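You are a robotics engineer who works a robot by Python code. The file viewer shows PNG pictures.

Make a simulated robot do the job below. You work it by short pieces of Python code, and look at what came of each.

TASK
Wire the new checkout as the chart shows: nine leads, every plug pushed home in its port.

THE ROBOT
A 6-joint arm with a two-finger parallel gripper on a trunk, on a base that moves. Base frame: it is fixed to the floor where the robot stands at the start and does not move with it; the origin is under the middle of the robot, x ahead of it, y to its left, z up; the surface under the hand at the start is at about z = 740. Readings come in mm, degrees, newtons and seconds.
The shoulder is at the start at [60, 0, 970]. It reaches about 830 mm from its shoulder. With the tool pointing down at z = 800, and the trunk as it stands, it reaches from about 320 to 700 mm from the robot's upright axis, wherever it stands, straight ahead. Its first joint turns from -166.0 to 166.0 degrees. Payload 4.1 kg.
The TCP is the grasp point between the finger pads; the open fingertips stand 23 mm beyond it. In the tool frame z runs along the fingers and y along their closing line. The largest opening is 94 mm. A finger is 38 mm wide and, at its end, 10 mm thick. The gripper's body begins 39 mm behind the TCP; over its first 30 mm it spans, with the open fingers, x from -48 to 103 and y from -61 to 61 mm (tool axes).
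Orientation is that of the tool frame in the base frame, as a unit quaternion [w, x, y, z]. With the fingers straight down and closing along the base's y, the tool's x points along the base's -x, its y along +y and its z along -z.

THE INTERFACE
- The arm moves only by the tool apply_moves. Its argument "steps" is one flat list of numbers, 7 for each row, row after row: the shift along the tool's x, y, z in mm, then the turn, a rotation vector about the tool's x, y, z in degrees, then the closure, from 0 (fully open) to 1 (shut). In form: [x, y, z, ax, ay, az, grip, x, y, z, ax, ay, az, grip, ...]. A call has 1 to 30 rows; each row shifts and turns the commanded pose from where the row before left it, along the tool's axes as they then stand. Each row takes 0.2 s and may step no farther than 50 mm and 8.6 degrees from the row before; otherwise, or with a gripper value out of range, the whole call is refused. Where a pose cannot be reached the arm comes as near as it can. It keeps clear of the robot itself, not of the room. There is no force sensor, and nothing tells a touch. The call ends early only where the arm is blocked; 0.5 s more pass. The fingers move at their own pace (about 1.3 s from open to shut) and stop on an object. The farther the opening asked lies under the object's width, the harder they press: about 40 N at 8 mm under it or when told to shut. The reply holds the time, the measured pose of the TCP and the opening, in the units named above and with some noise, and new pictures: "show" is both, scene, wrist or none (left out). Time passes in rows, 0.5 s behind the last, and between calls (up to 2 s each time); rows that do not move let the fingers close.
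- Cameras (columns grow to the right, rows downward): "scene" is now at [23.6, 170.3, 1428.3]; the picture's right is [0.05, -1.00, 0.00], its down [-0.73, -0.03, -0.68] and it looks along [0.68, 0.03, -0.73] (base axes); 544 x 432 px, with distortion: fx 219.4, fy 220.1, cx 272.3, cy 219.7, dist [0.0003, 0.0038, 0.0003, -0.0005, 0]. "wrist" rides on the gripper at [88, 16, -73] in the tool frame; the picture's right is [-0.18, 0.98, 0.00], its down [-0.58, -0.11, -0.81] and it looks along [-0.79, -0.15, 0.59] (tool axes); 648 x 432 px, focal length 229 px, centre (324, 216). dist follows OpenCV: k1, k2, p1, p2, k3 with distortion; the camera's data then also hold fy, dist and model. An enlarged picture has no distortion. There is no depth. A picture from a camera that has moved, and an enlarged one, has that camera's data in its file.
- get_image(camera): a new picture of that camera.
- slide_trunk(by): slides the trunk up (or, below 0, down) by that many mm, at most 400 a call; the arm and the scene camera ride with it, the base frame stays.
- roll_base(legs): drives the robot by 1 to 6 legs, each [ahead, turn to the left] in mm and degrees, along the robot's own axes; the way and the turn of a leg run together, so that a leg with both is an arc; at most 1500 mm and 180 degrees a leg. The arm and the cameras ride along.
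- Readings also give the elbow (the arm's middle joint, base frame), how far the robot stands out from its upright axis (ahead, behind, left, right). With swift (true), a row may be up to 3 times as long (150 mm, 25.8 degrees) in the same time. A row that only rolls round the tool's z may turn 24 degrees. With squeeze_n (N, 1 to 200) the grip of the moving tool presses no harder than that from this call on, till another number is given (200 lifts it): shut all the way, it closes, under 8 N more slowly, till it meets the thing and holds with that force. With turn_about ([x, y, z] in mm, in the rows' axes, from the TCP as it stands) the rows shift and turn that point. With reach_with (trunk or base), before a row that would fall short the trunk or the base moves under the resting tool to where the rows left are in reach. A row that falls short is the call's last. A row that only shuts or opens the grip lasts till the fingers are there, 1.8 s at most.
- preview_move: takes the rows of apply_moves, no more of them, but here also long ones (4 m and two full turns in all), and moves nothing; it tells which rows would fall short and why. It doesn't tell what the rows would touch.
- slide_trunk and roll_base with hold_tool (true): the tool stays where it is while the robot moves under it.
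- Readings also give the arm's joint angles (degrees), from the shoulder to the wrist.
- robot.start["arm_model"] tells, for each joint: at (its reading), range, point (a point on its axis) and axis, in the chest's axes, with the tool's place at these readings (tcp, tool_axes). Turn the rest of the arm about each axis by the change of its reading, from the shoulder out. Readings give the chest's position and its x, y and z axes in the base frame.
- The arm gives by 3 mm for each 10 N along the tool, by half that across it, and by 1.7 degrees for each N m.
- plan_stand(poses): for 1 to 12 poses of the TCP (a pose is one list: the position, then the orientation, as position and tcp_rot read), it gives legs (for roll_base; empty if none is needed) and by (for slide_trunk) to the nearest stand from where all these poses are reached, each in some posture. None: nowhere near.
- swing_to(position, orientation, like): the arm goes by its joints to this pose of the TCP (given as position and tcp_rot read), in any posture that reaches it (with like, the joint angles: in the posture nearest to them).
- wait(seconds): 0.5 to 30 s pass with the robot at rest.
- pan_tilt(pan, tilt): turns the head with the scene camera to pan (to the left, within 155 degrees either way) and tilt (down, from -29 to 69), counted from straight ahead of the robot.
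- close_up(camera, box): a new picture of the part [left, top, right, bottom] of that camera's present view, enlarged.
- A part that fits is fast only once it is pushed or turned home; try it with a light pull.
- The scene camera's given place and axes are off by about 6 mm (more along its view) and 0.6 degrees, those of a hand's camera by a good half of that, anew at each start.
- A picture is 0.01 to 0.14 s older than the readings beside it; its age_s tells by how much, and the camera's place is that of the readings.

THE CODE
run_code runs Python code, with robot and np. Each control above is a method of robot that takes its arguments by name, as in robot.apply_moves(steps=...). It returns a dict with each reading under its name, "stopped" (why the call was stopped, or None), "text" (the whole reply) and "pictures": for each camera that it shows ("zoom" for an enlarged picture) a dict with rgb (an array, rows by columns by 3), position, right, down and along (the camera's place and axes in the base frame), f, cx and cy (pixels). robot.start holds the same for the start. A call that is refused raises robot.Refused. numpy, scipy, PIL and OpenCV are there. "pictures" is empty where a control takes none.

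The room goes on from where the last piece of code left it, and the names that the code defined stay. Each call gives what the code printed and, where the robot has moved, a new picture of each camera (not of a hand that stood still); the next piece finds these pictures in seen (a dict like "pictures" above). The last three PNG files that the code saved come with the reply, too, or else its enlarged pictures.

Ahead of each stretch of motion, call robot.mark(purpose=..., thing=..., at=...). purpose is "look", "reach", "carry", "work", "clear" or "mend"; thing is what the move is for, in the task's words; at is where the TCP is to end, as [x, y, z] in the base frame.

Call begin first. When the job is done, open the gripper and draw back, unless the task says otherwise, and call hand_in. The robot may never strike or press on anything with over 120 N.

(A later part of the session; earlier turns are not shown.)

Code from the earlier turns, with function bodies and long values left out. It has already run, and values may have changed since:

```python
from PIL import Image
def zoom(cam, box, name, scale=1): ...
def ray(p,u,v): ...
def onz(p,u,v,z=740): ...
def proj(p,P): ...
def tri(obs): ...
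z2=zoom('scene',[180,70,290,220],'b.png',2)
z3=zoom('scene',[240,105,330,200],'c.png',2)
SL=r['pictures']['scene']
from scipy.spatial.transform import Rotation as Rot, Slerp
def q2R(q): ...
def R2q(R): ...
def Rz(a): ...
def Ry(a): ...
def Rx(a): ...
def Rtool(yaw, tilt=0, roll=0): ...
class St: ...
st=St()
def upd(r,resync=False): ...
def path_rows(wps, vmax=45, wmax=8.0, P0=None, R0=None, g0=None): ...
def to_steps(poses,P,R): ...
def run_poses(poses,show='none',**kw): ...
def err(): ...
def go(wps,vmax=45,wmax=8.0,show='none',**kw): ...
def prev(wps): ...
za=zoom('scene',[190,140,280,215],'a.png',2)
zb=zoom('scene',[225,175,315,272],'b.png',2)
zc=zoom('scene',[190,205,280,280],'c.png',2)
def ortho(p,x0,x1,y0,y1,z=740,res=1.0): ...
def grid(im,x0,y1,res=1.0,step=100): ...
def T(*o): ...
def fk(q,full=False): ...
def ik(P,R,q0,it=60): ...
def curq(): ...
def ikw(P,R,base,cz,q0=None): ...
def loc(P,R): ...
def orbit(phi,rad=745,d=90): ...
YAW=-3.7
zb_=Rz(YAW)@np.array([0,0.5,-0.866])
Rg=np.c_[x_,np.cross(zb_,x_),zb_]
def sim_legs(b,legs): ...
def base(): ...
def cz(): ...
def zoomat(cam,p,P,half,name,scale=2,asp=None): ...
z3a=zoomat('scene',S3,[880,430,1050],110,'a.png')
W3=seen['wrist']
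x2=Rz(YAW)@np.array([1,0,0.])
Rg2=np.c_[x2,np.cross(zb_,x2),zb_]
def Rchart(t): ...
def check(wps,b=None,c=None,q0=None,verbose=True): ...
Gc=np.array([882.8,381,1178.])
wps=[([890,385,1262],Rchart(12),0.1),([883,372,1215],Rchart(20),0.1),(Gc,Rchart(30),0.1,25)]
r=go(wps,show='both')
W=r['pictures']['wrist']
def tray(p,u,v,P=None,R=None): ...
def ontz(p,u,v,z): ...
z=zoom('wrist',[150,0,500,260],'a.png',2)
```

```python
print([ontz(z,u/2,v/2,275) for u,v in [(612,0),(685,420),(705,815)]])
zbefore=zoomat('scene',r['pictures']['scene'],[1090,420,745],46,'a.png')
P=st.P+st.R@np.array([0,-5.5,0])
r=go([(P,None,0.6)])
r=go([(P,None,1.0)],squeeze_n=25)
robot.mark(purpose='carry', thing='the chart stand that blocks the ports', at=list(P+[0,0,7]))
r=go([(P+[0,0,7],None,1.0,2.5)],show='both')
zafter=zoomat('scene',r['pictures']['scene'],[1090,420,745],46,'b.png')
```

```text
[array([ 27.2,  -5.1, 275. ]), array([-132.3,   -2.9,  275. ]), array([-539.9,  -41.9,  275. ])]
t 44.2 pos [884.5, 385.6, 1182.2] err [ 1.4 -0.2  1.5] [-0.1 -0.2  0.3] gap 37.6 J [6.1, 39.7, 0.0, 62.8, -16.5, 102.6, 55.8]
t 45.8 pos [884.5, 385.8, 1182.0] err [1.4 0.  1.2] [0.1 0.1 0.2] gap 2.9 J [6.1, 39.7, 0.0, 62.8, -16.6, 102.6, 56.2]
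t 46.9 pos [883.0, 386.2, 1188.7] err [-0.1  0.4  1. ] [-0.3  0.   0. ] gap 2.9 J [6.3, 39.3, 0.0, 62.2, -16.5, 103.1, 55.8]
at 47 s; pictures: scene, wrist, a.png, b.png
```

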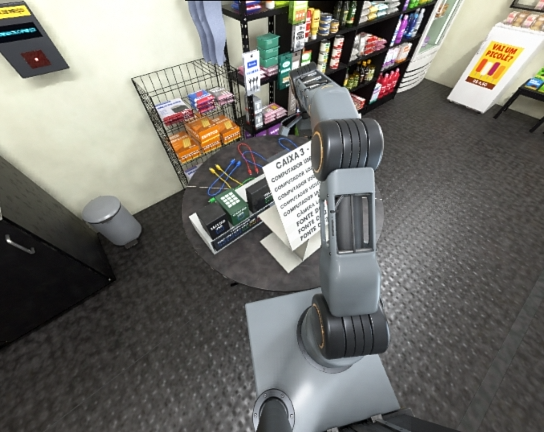

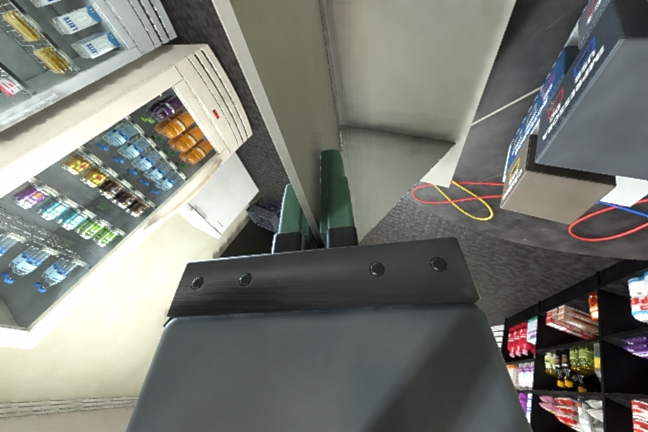

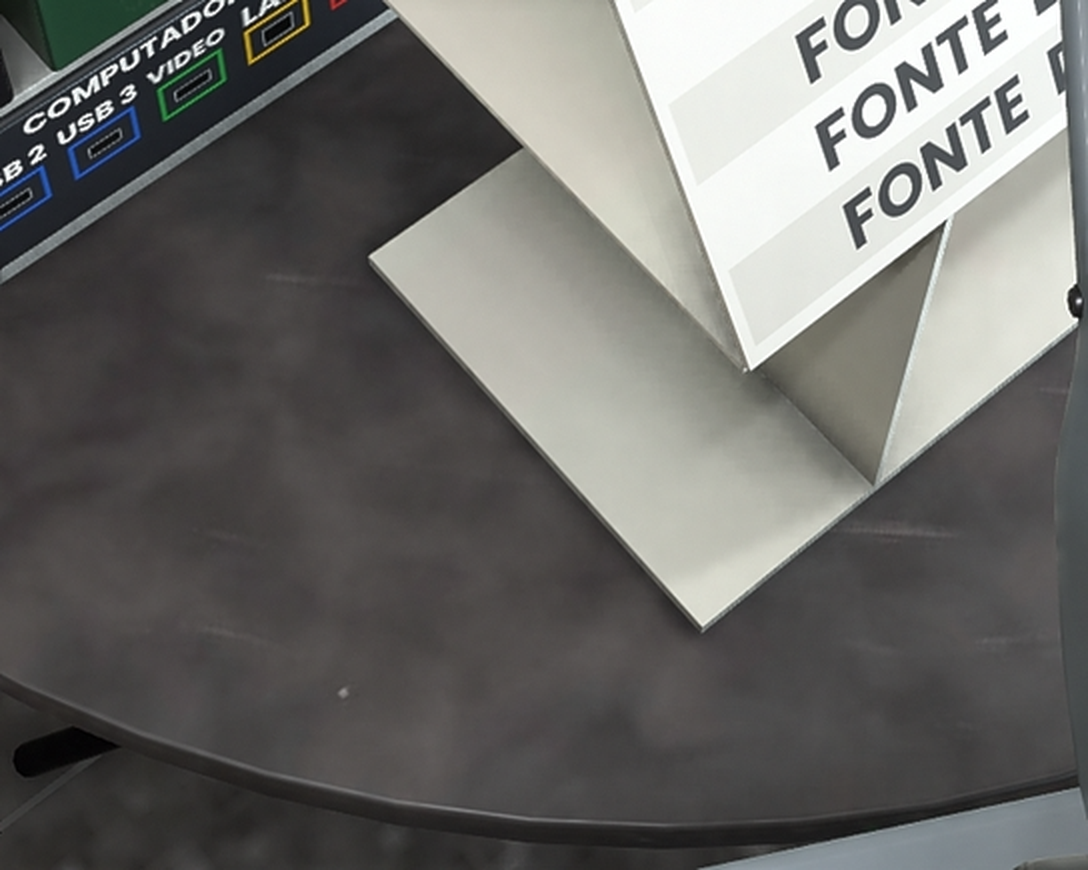

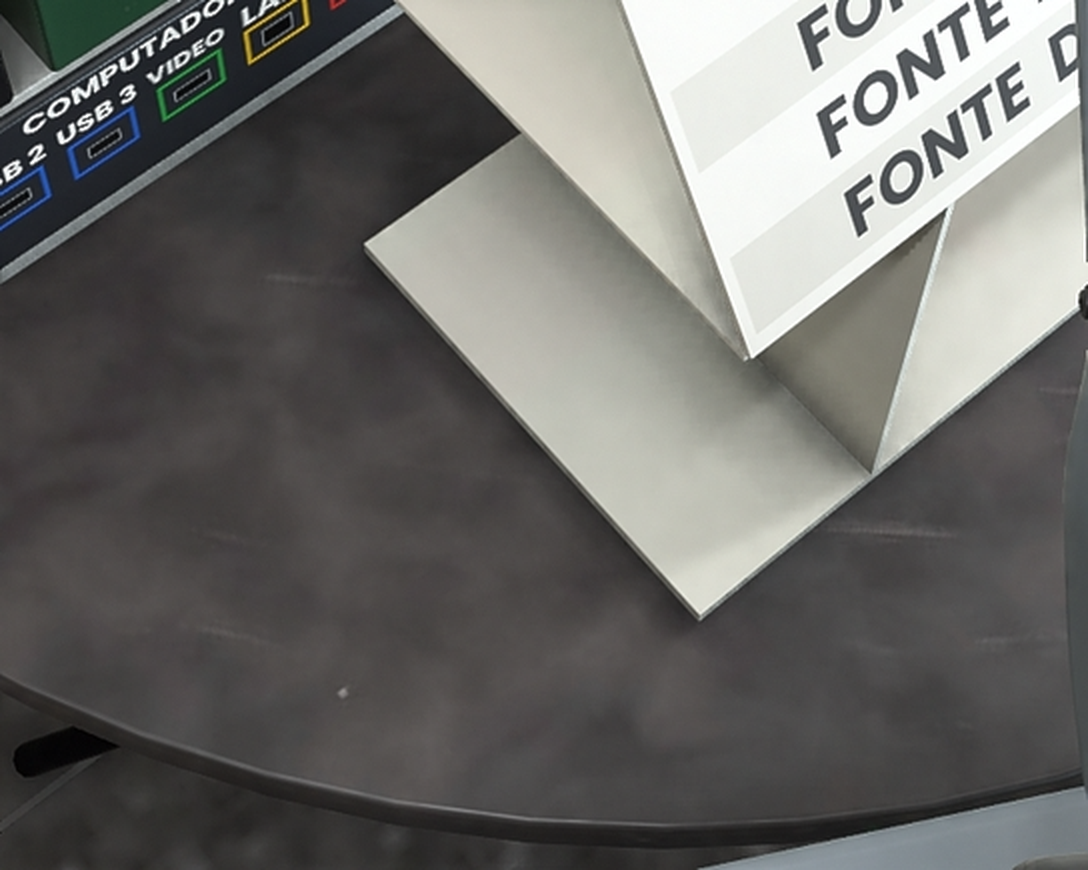

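```python
CHART_P=np.array([883.1,385.8,1181.0]); CHART_R=Rchart(30)
r=go([(st.P+[5,25,25],None,1.0,12)],squeeze_n=200)
r=robot.pan_tilt(pan=115,tilt=42); upd(r)
S4=r['pictures']['scene']
Image.fromarray(S4['rgb']).resize((1088,864),Image.LANCZOS).save('a.png')
```

```text
t 48.0 pos [886.8, 410.7, 1212.0] err [-1.3 -0.1 -0.8] [-0.2  0.2  0.1] gap 2.9 J [7.5, 34.0, 0.0, 66.8, -17.3, 103.7, 54.3]
at 50 s; pictures: scene, wrist, a.png
```

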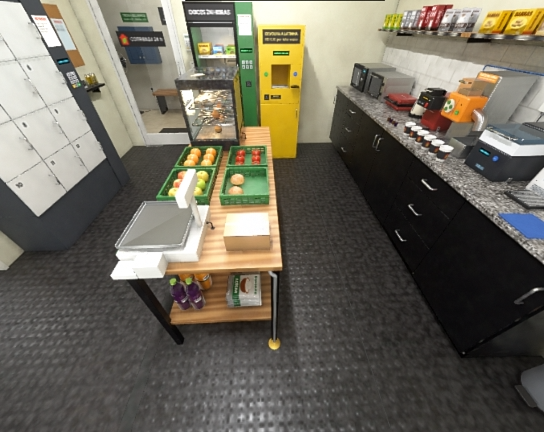

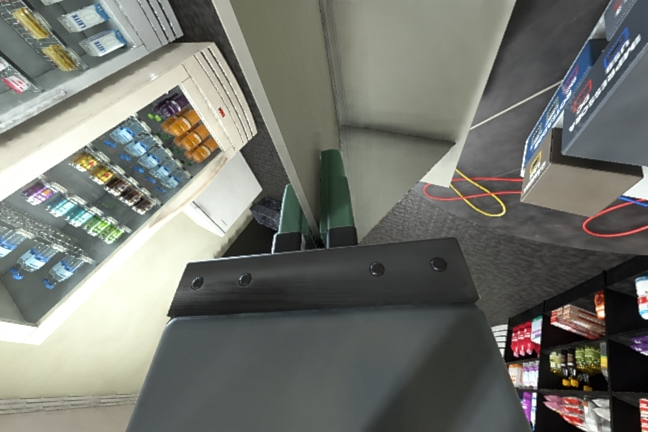

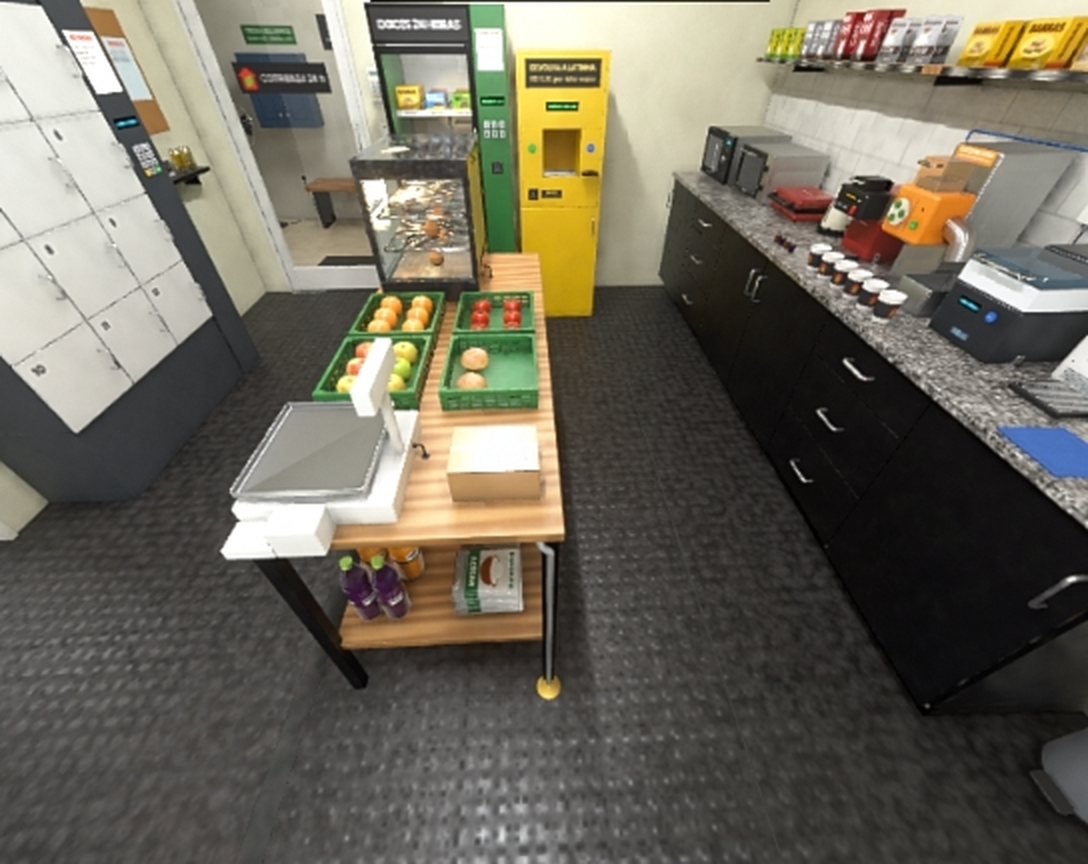

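```python
for k,(u,v) in {'cane':(548,688),'leg':(360,686),'cab':(927,711),'bin':(1040,785)}.items(): print(k,onz(S4,u/2,v/2,0))
print([onz(S4,u/2,v/2,850) for u,v in [(565,540),(225,555)]])
b=base(); Rb=Rz(b[2])
Rrel=Rb.T@st.R; print('rel',Rb.T@(st.P-[b[0],b[1],0]),Rrel)
for dy in (0,30,60,90,-30,-60):
    out=[]
    for d,z in ((520,1291),(520,1335),(460,1335),(580,1335)):
        q,e,m=ikw([d,0,z],Rz(dy)@Rrel,(0,0,0),1156,curq()); out.append((round(e),round(m)))
    print(dy,out,q)
legs=[[-250,-50],[250,-28],[1000,0],[800,-66],[250,0]]
bb=b
for l in legs:
    bb=sim_legs(bb,[l]); print(bb, bb[:2]+520*np.array([np.cos(np.radians(bb[2])),np.sin(np.radians(bb[2]))]))
```

```text
cane [2052.5  678.9    0. ]
leg [2131.1 1313.2    0. ]
cab [1848.7 -544.4    0. ]
bin [1641.2 -724.8    0. ]
[array([2047.3,  648.1,  850. ]), array([2089.6, 1339.1,  850. ])]
rel [ 516.1 -112.7 1212.8] [[-0.5  0.8 -0.4]
 [ 0.9  0.4 -0.2]
 [-0.  -0.5 -0.9]]
0 [(0, -5), (0, -14), (0, -5), (36, -27)] [ -3.9  57.5   6.7 -16.4 142.1  56.8]
30 [(0, 7), (0, -1), (0, 5), (12, -18)] [ -7.5  56.4   6.7 -30.6 132.9  22.5]
60 [(0, 23), (0, 16), (0, 19), (0, 10)] [ -9.6  34.5  45.4 -30.4 104.9   5.5]
90 [(0, 41), (0, 34), (0, 35), (0, 31)] [ -9.3  22.3  64.2 -28.6  84.2 -17.4]
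-30 [(0, -9), (0, -19), (0, -9), (42, -30)] [  0.4  57.8   6.7   1.7 145.   93.3]
-60 [(0, -3), (0, -12), (0, -4), (33, -26)] [  4.6  57.3   6.8  19.4 140.8 129.7]
[1451.2  930.5 -171. ] [937.6 849.2]
[1204.7  952.1 -199. ] [ 713.  1121.4]
[ 259.1 1277.6 -199. ] [-232.5 1446.9]
[-206.6 1873.8 -265. ] [-251.9 2391.8]
[-228.4 2122.8 -265. ] [-273.7 2640.8]
at 50 s; pictures: none, as the robot has not moved
```

```python
robot.mark(purpose='carry', thing='the chart stand, to the free freezer top', at=[-510,2760,1340])
def relpose():
    b=base(); Rb=Rz(b[2]); return Rb.T@(st.P-[b[0],b[1],0]),Rb.T@st.R
def drive(legs,**kw):
    r=robot.roll_base(legs=[[float(a),float(b)] for a,b in legs],**kw); upd(r,True)
    print('t',r['time'],'base',r['robot x, y, heading'],'pos',r['position'],r['stopped'], [l for l in r['text'].split('\n') if 'cut' in l or 'bump' in l])
    return r
r=drive([[-250,-50]])
Rcar=Rz(base()[2])@Rz(149-3.7)@Rrel   # level in the robot's frame
def level(Rm,Rref):
    # Rref turned about the vertical to be nearest Rm
    a=Rot.from_matrix(Rm@Rref.T).as_rotvec()[2]; D=Rm@Rref.T; a=np.degrees(np.arctan2(D[1,0]-D[0,1],D[0,0]+D[1,1])); return Rz(a)@Rref
Rc0=level(st.R,CHART_R)
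P1,_=loc([550,0,1350],np.eye(3))
wps=[((st.P+P1)/2+[0,0,25],Rz(75)@Rc0,1.0),(P1,Rz(150)@Rc0,1.0)]
check(wps)
r=go(wps,vmax=20,wmax=6)
r=robot.pan_tilt(pan=10,tilt=38); upd(r)
```

```text
t 52.9 base [1453.1, 930.6, -170.6] pos [920.5, 958.1, 1212.8] None []
margin 12 err 0.0 maxjump 10 minJ5 60 [ -0.5   5.3  84.1  -1.6  60.6 -86.8]
t 59.3 pos [909.5, 840.5, 1350.9] err [-1.  -0.3  0.9] [-0. -0. -0.] gap 2.9 J [-0.6, 5.2, 0.0, 84.0, -1.7, 60.8, -86.7]
at 61 s; pictures: scene, wrist
```

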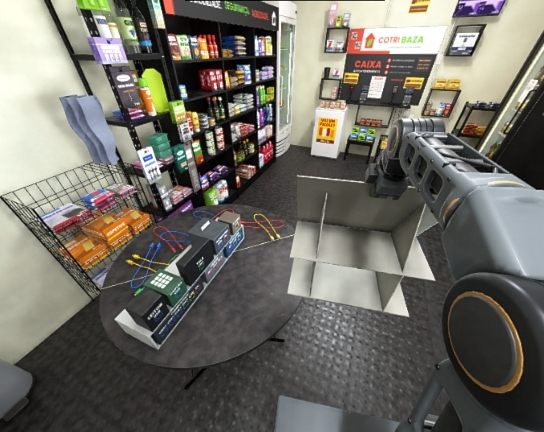

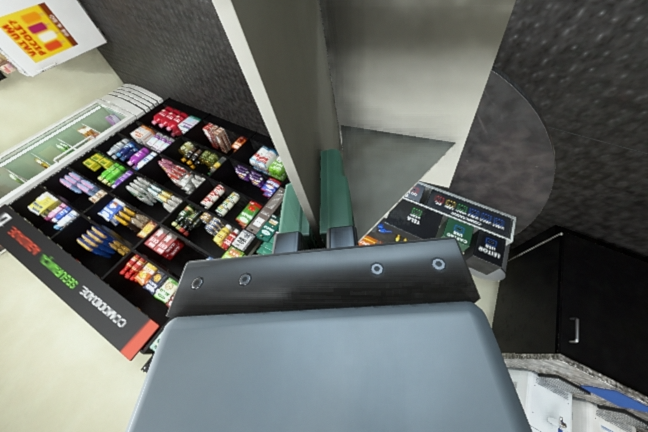

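```python
S5=seen['scene']
z5a=zoomat('scene',S5,[1100,230,830],46,'a.png')
z5b=zoomat('scene',S5,[760,250,830],46,'b.png')
z5c=zoomat('scene',S5,[850,150,740],120,'c.png')
legs=[[250,-28],[1330,0],[800,-70]]
print(sim_legs(base(),legs))
r=drive(legs)
S6=r['pictures']['scene']
```

```text
[-500.  1979.3 -268.6]
t 74.0 base [-526.7, 1939.5, 90.3] pos [-532.3, 2490.9, 1349.6] None ['cut short: leg 3']
at 74 s; pictures: scene, wrist, a.png, b.png, c.png
```

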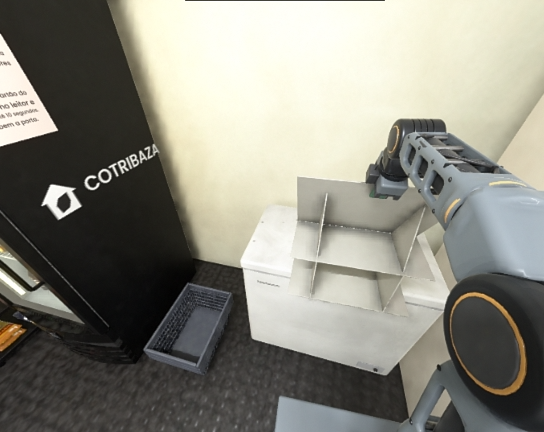

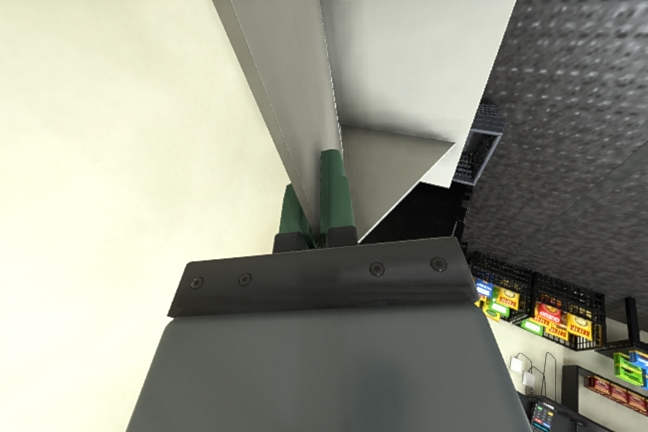

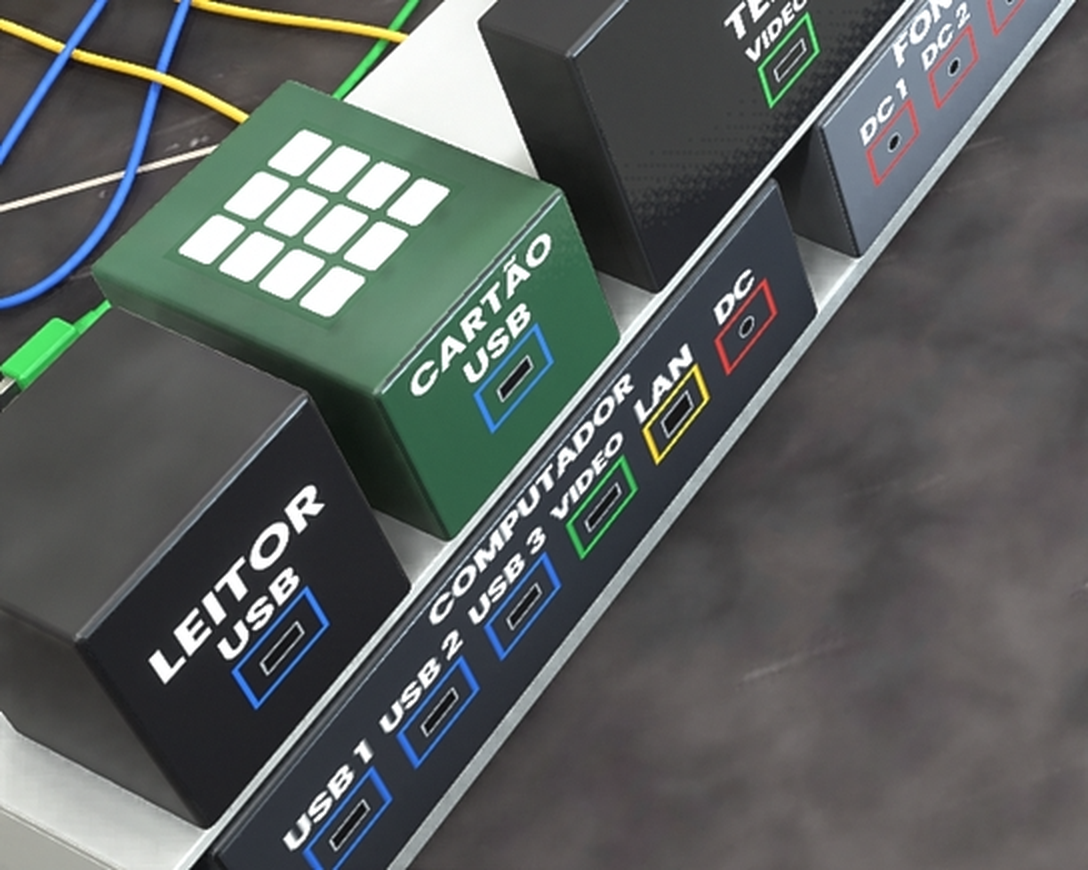

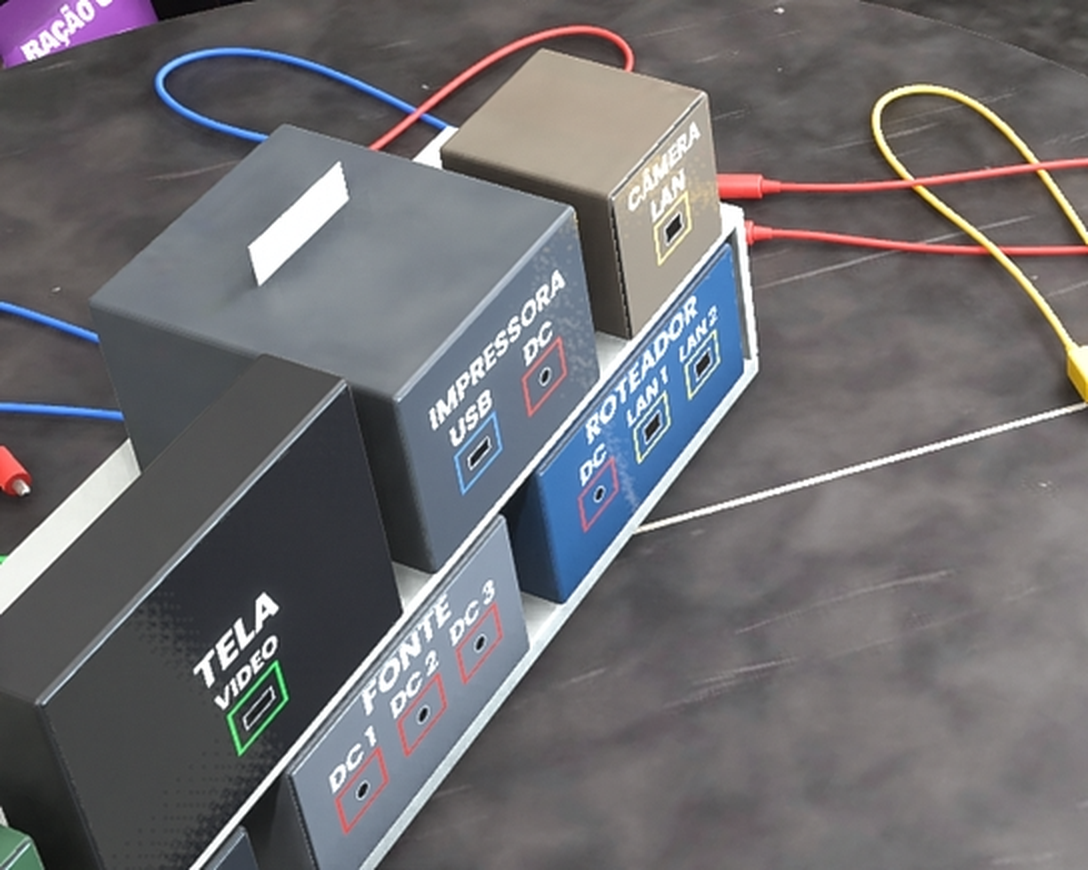

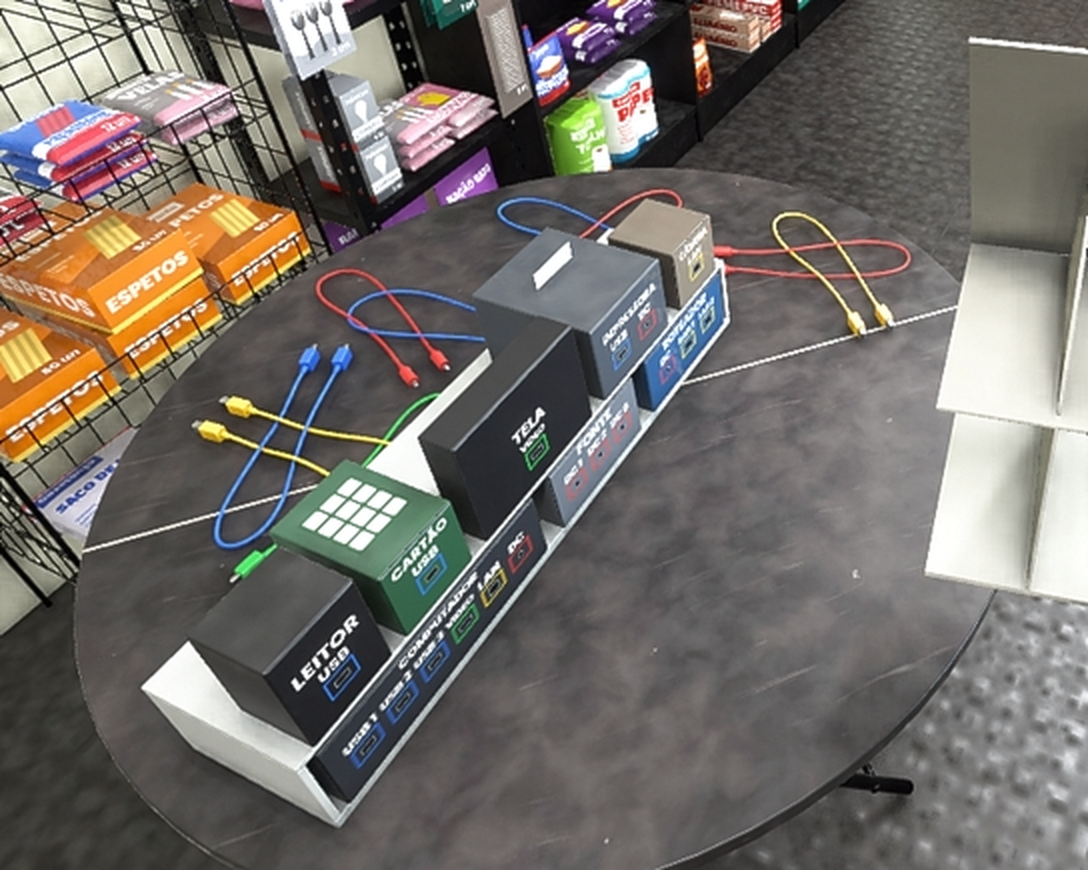

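```python
z6=zoom('scene',[225,190,365,300],'a.png',2)
z6b=zoom('scene',[340,200,480,390],'b.png',2)
Image.fromarray(SL['rgb'][30:160,180:320]).resize((1120,1040),Image.BICUBIC).save('c.png')
```

```text
at 74 s; pictures: a.png, b.png, c.png
```

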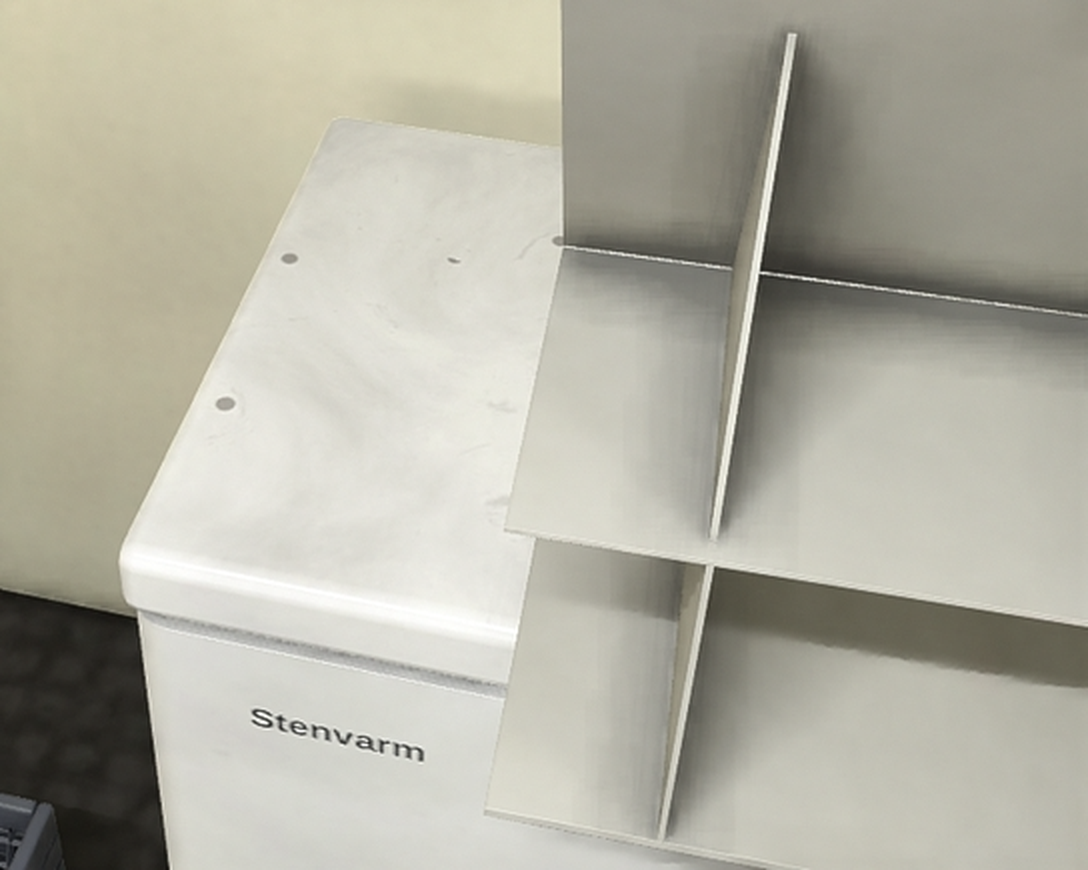

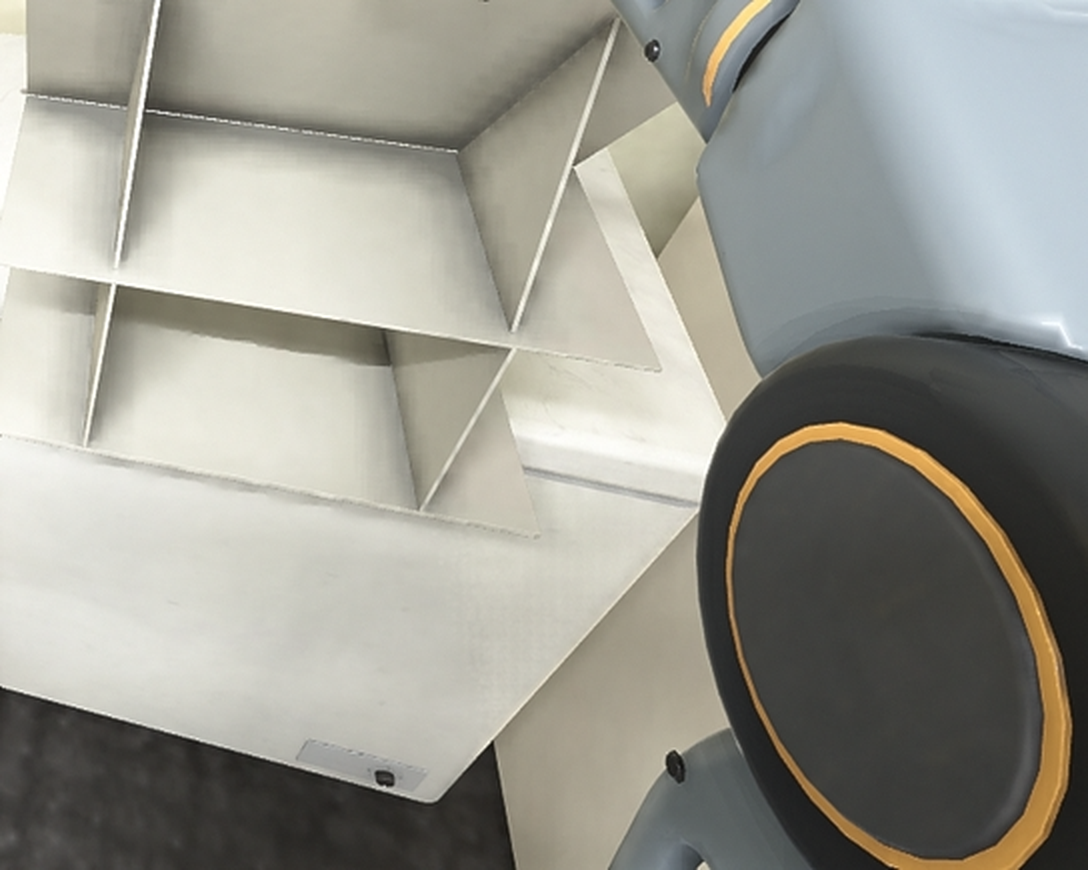

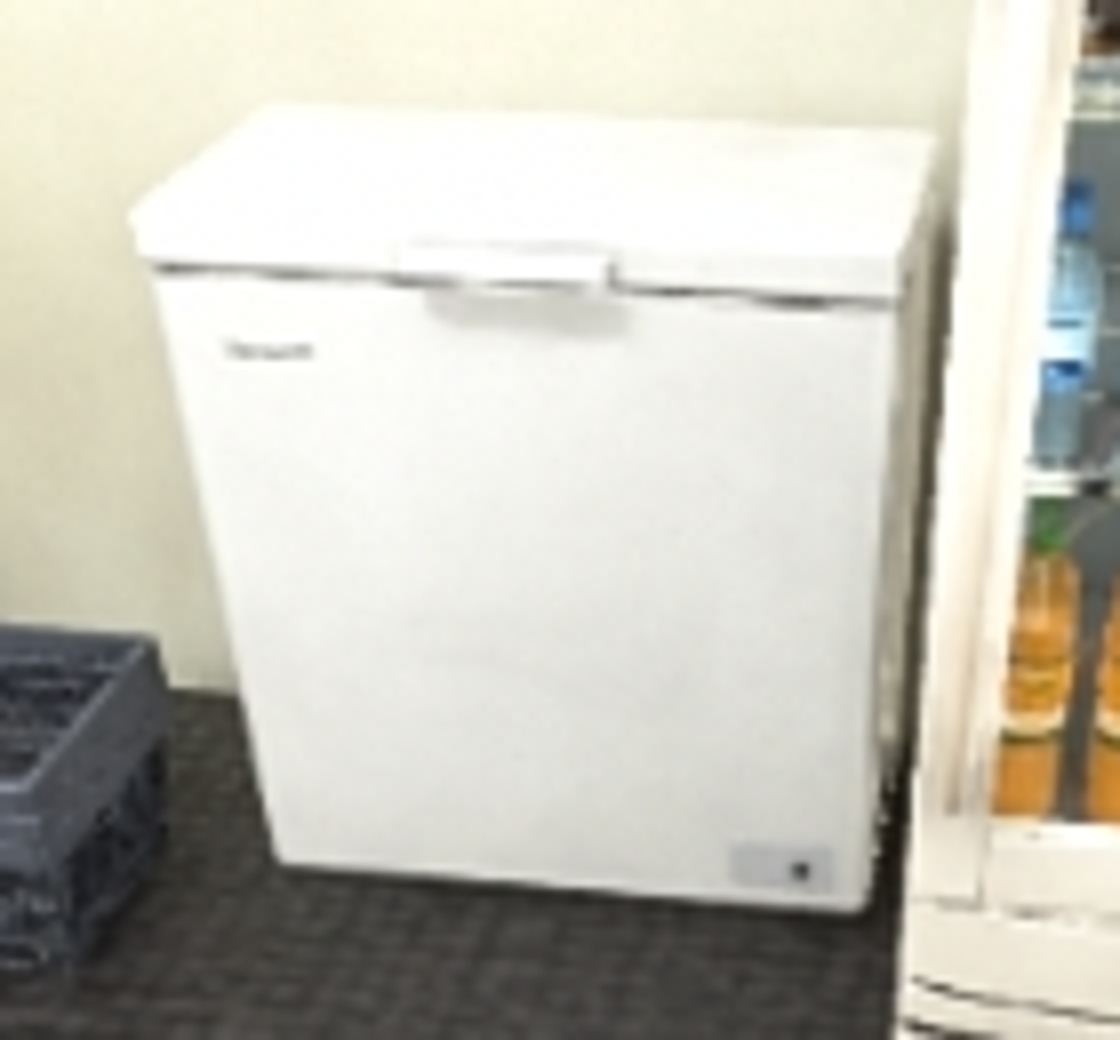

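```python
def sl(u,v): return (SL,180+u/8,30+v/8)
print('front left',tri([sl(132,212),(z6,124/2,545/2)]))
print('back left',tri([sl(268,103),(z6,334/2,119/2)]))
print('seam',tri([sl(152,266),(z6,139/2,612/2)]))
print('logo',tri([sl(270,352),(z6,337/2,734/2)]))
print('knob',tri([sl(800,870),(z6b,385/2,777/2)]))
print('foot',tri([sl(862,912),(z6b,435/2,802/2)]))
# check with the carried stand: base plate's near left corner
print(onz(z6,486/2,812/2,st.mP[2]-441), st.mP)
```

```text
front left (array([-984.4, 2645.4,  830. ]), array([1.9, 1.9]))
back left (array([-947.2, 3121.3,  835.6]), array([1.8, 1.8]))
seam (array([-973.8, 2636.4,  780.1]), array([4.4, 4.4]))
logo (array([-846.3, 2627.4,  698.2]), array([3.8, 3.8]))
knob (array([-181.8, 2568. ,   91.4]), array([0.7, 0.7]))
foot (array([ -92.9, 2577.8,   22.1]), array([4.3, 4.3]))
[-739.3 2447.   908.6] [-532.3 2490.9 1349.6]
at 74 s; pictures: none, as the robot has not moved
```

```python
r=drive([[245,0]])
Rp=level(st.R,CHART_R); P=st.P.copy(); P[2]=1284
r=go([(P,Rp,1.0)],vmax=15)
for i in range(6):
    P=P+[0,0,-3]
    r=go([(P,Rp,1.0)])
    e=err()
    if e[0][2]>1.8 or abs(e[1][0])>0.7: break
```

```text
t 76.1 base [-529.9, 2187.3, 90.6] pos [-534.8, 2737.3, 1349.5] None []
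t 77.5 pos [-536.7, 2736.6, 1293.6] err [-1.9 -0.7  9.6] [ 0.4  0.1 -0.1] gap 2.9 J [-0.8, 4.6, 0.0, 94.9, -2.0, 50.1, -86.0]
t 77.8 pos [-535.3, 2736.3, 1292.7] err [-0.5 -1.  11.7] [ 0.4 -0.  -0.1] gap 2.9 J [-0.8, 4.8, 0.0, 94.6, -1.9, 50.2, -86.1]
at 78 s; pictures: scene, wrist
```

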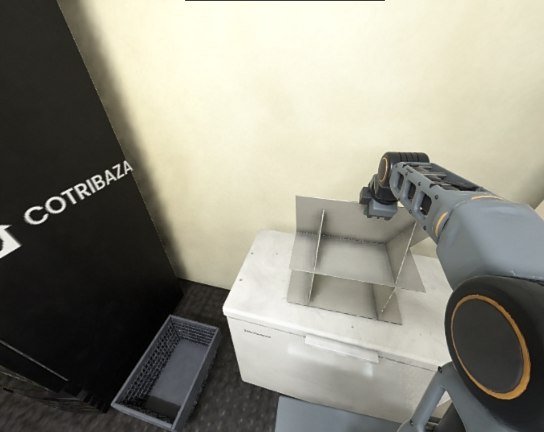

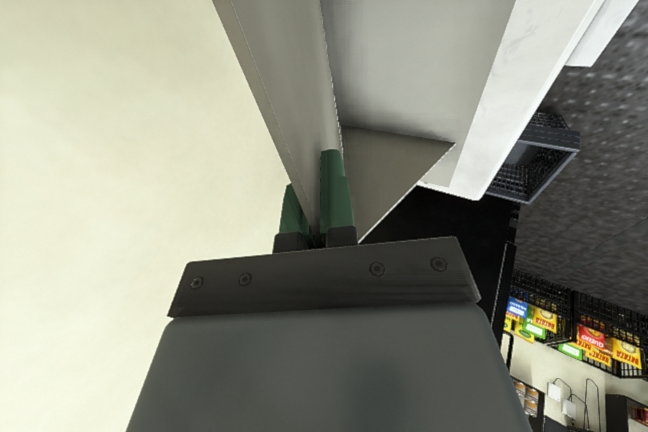

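```python
P=np.array([st.P[0],st.P[1],1293.5])
r=go([(P,Rp,1.0)])
PARK_P=st.mP.copy(); PARK_R=Rp.copy(); PARK_B=base().copy()
robot.mark(purpose='clear', thing='the chart stand, parked on the freezer', at=list(P-80*Rp[:,2]))
r=go([(P,Rp,0.55)])
wps=[(P-75*Rp[:,2],Rp,0.55,30)]
check(wps)
r=go(wps,show='both')
```

```text
t 79.2 pos [-536.7, 2738.1, 1293.8] err [-1.9  0.8  0.3] [0.  0.1 0.1] gap 2.9 J [-0.8, 4.9, 0.0, 93.9, -2.0, 51.2, -86.1]
t 80.7 pos [-536.9, 2738.1, 1293.7] err [-2.1  0.8  0.2] [0.  0.1 0.1] gap 41.9 J [-0.8, 4.9, 0.0, 93.9, -2.0, 51.2, -86.1]
margin 54 err 0.0 maxjump 3 minJ5 54 [ -0.7  -1.5  90.4  -1.7  61.1 -86.7]
t 81.8 pos [-538.9, 2699.7, 1357.4] err [-3.  -0.1 -1.1] [0.  0.1 0.1] gap 41.9 J [-1.3, -1.7, 0.0, 90.6, -2.1, 61.1, -85.9]
at 82 s; pictures: scene, wrist
```

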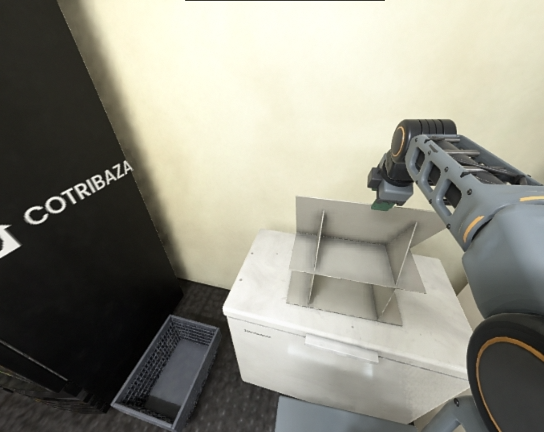

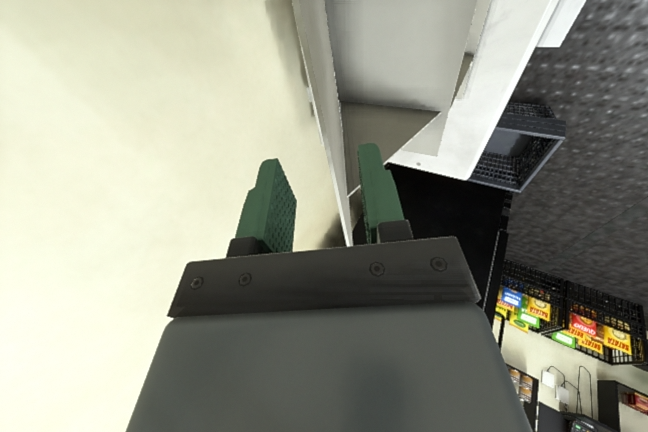

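```python
W=r['pictures']['wrist']
zf=zoom('wrist',[220,130,430,270],'a.png',2)
def onty(p,u,v,y):
    o,d=tray(p,u,v); return o+d*(y-o[1])/d[1]
print([onty(W,u,v,-21) for u,v in [(277,158),(297,195),(294,250),(255,236)]])
print([onty(W,u,v,21) for u,v in [(359,144),(358,180),(367,243)]])
# rack frame: s along the rack, n out of the face
RO=np.array([608,256.5,0]); ES=Rz(YAW)@np.array([1.,0,0]); EN=Rz(YAW)@np.array([0,1.,0])
def onface(p,u,v,n=0):
    o,d=ray(p,u,v); t=((RO+n*EN-o)@EN)/(d@EN); return o+d*t
def rk(P): P=np.asarray(P,float); return np.array([(P-RO)@ES,(P-RO)@EN,P[2]])
PX={'C_USB1':(z5a,349,822),'C_USB2':(z5a,440,712),'C_USB3':(z5a,524,607),'C_VID':(z5a,603,507),'C_LAN':(z5a,677,414),'C_DC':(z5a,747,327),
'LEITOR':(z5a,282,647),'CARTAO':(z5a,515,377),'TELA':(z5a,789,62),'F_DC1':(z5a,893,142),'F_DC2':(z5a,954,66),'F_DC3':(z5b,479,643),
'I_USB':(z5b,479,452),'I_DC':(z5b,544,375),'R_DC':(z5b,599,493),'R_LAN1':(z5b,653,427),'R_LAN2':(z5b,703,361),'CAM':(z5b,674,229)}
for k,(p,u,v) in PX.items(): print(k,rk(onface(p,u/2,v/2)))
for k,(u,v) in {'R_LAN2':(990,573),'R_LAN1':(953,508),'R_DC':(918,445),'F_DC3':(856,331),'CAM':(983,377),'I_DC':(901,243),'I_USB':(867,188),'TELA':(781,48),'C_DC':(761,156)}.items():
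    P,res=T(PX[k],(zc,u,v)); print(k,rk(P),res)
```

```text
[array([ 17.7, -21. ,  20.8]), array([-17.3, -21. ,  26.2]), array([-20.8, -21. , -11.7]), array([ 23.1, -21. , -28.9])]
[array([11.3, 21. , 30.1]), array([-148.8,   21. ,  162.6]), array([-91.4,  21. ,  27.8])]
C_USB1 [602.4  -0.  762.4]
C_USB2 [561.7   0.  761. ]
C_USB3 [520.9   0.  761.1]
C_VID [479.7   0.  761.7]
C_LAN [438.8   0.  761.9]
C_DC [397.9   0.  761.8]
LEITOR [592.2  -0.  856. ]
CARTAO [489.6  -0.  856.5]
TELA [342.2   0.  856.2]
F_DC1 [303.3  -0.  763.2]
F_DC2 [260.    0.  763.2]
F_DC3 [217.7   0.  763.7]
I_USB [193.4   0.  857.7]
I_DC [143.2   0.  858.7]
R_DC [119.2   0.  764. ]
R_LAN1 [ 70.9   0.  763.2]
R_LAN2 [ 23.    0.  765.4]
CAM [ 33.1   0.  856.9]
R_LAN2 [ 44.6   9.9 791. ] [5.3 5.3]
R_LAN1 [ 91.8  10.2 789.6] [5.4 5.4]
R_DC [138.6  10.5 790.1] [5.1 5.1]
F_DC3 [234.2  10.4 789.5] [5. 5.]
CAM [ 54.4   9.8 880.4] [5.6 5.6]
I_DC [160.4   9.7 880.6] [4.8 4.8]
I_USB [209.9  10.  880.2] [4.8 4.8]
TELA [354.8  10.3 878.9] [4.7 4.7]
C_DC [409.8  10.5 788.4] [5.2 5.2]
at 82 s; pictures: a.png
```

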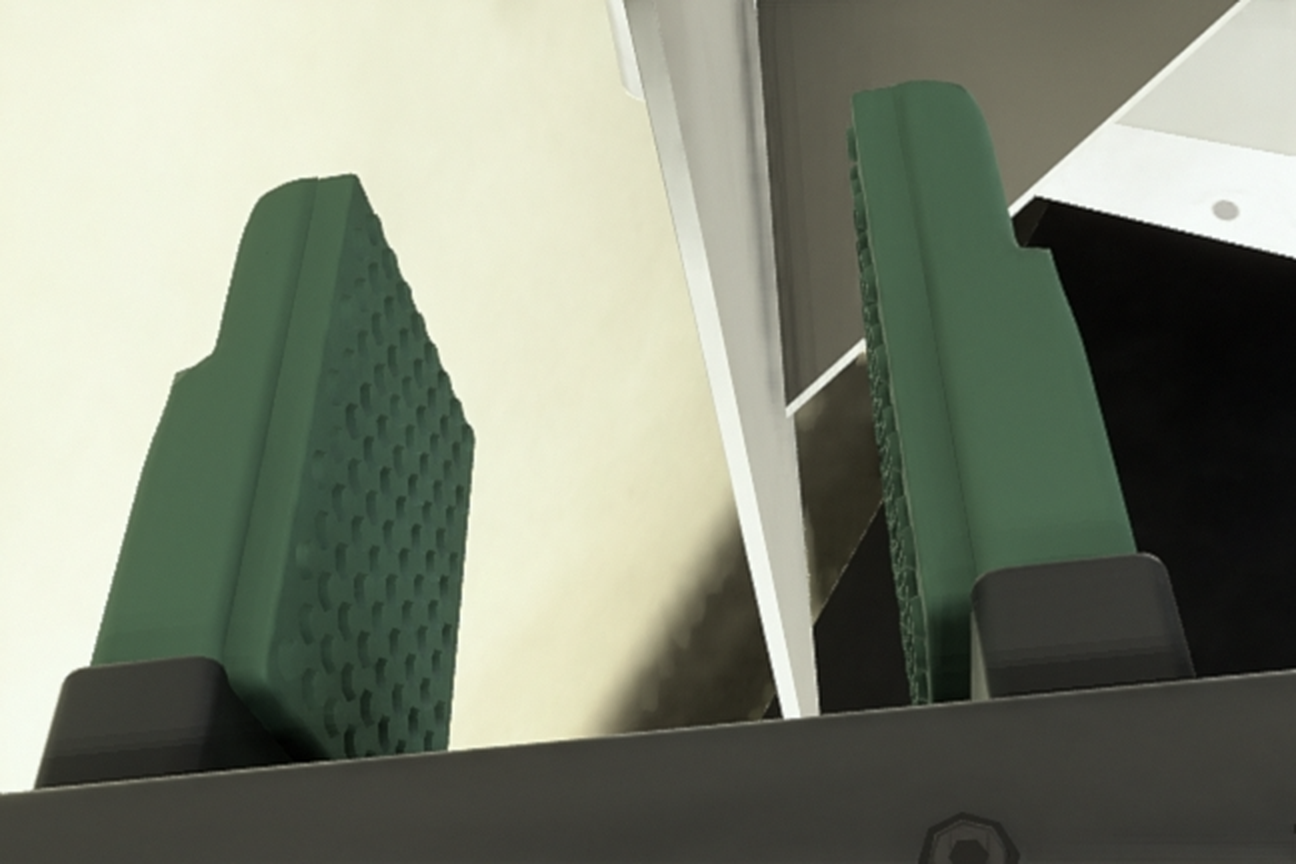

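```python
def crop(p,box,s,name):
    im=Image.fromarray(p['rgb']).crop(box); im=im.resize((int(im.width*s),int(im.height*s)),Image.BICUBIC); im.save(name)
crop(z5b,(350,20,544,220),5,'a.png')
crop(z3,(340,230,544,435),5,'b.png')
crop(zb,(370,140,544,300),6,'c.png')
```

```text
at 82 s; pictures: a.png, b.png, c.png
```

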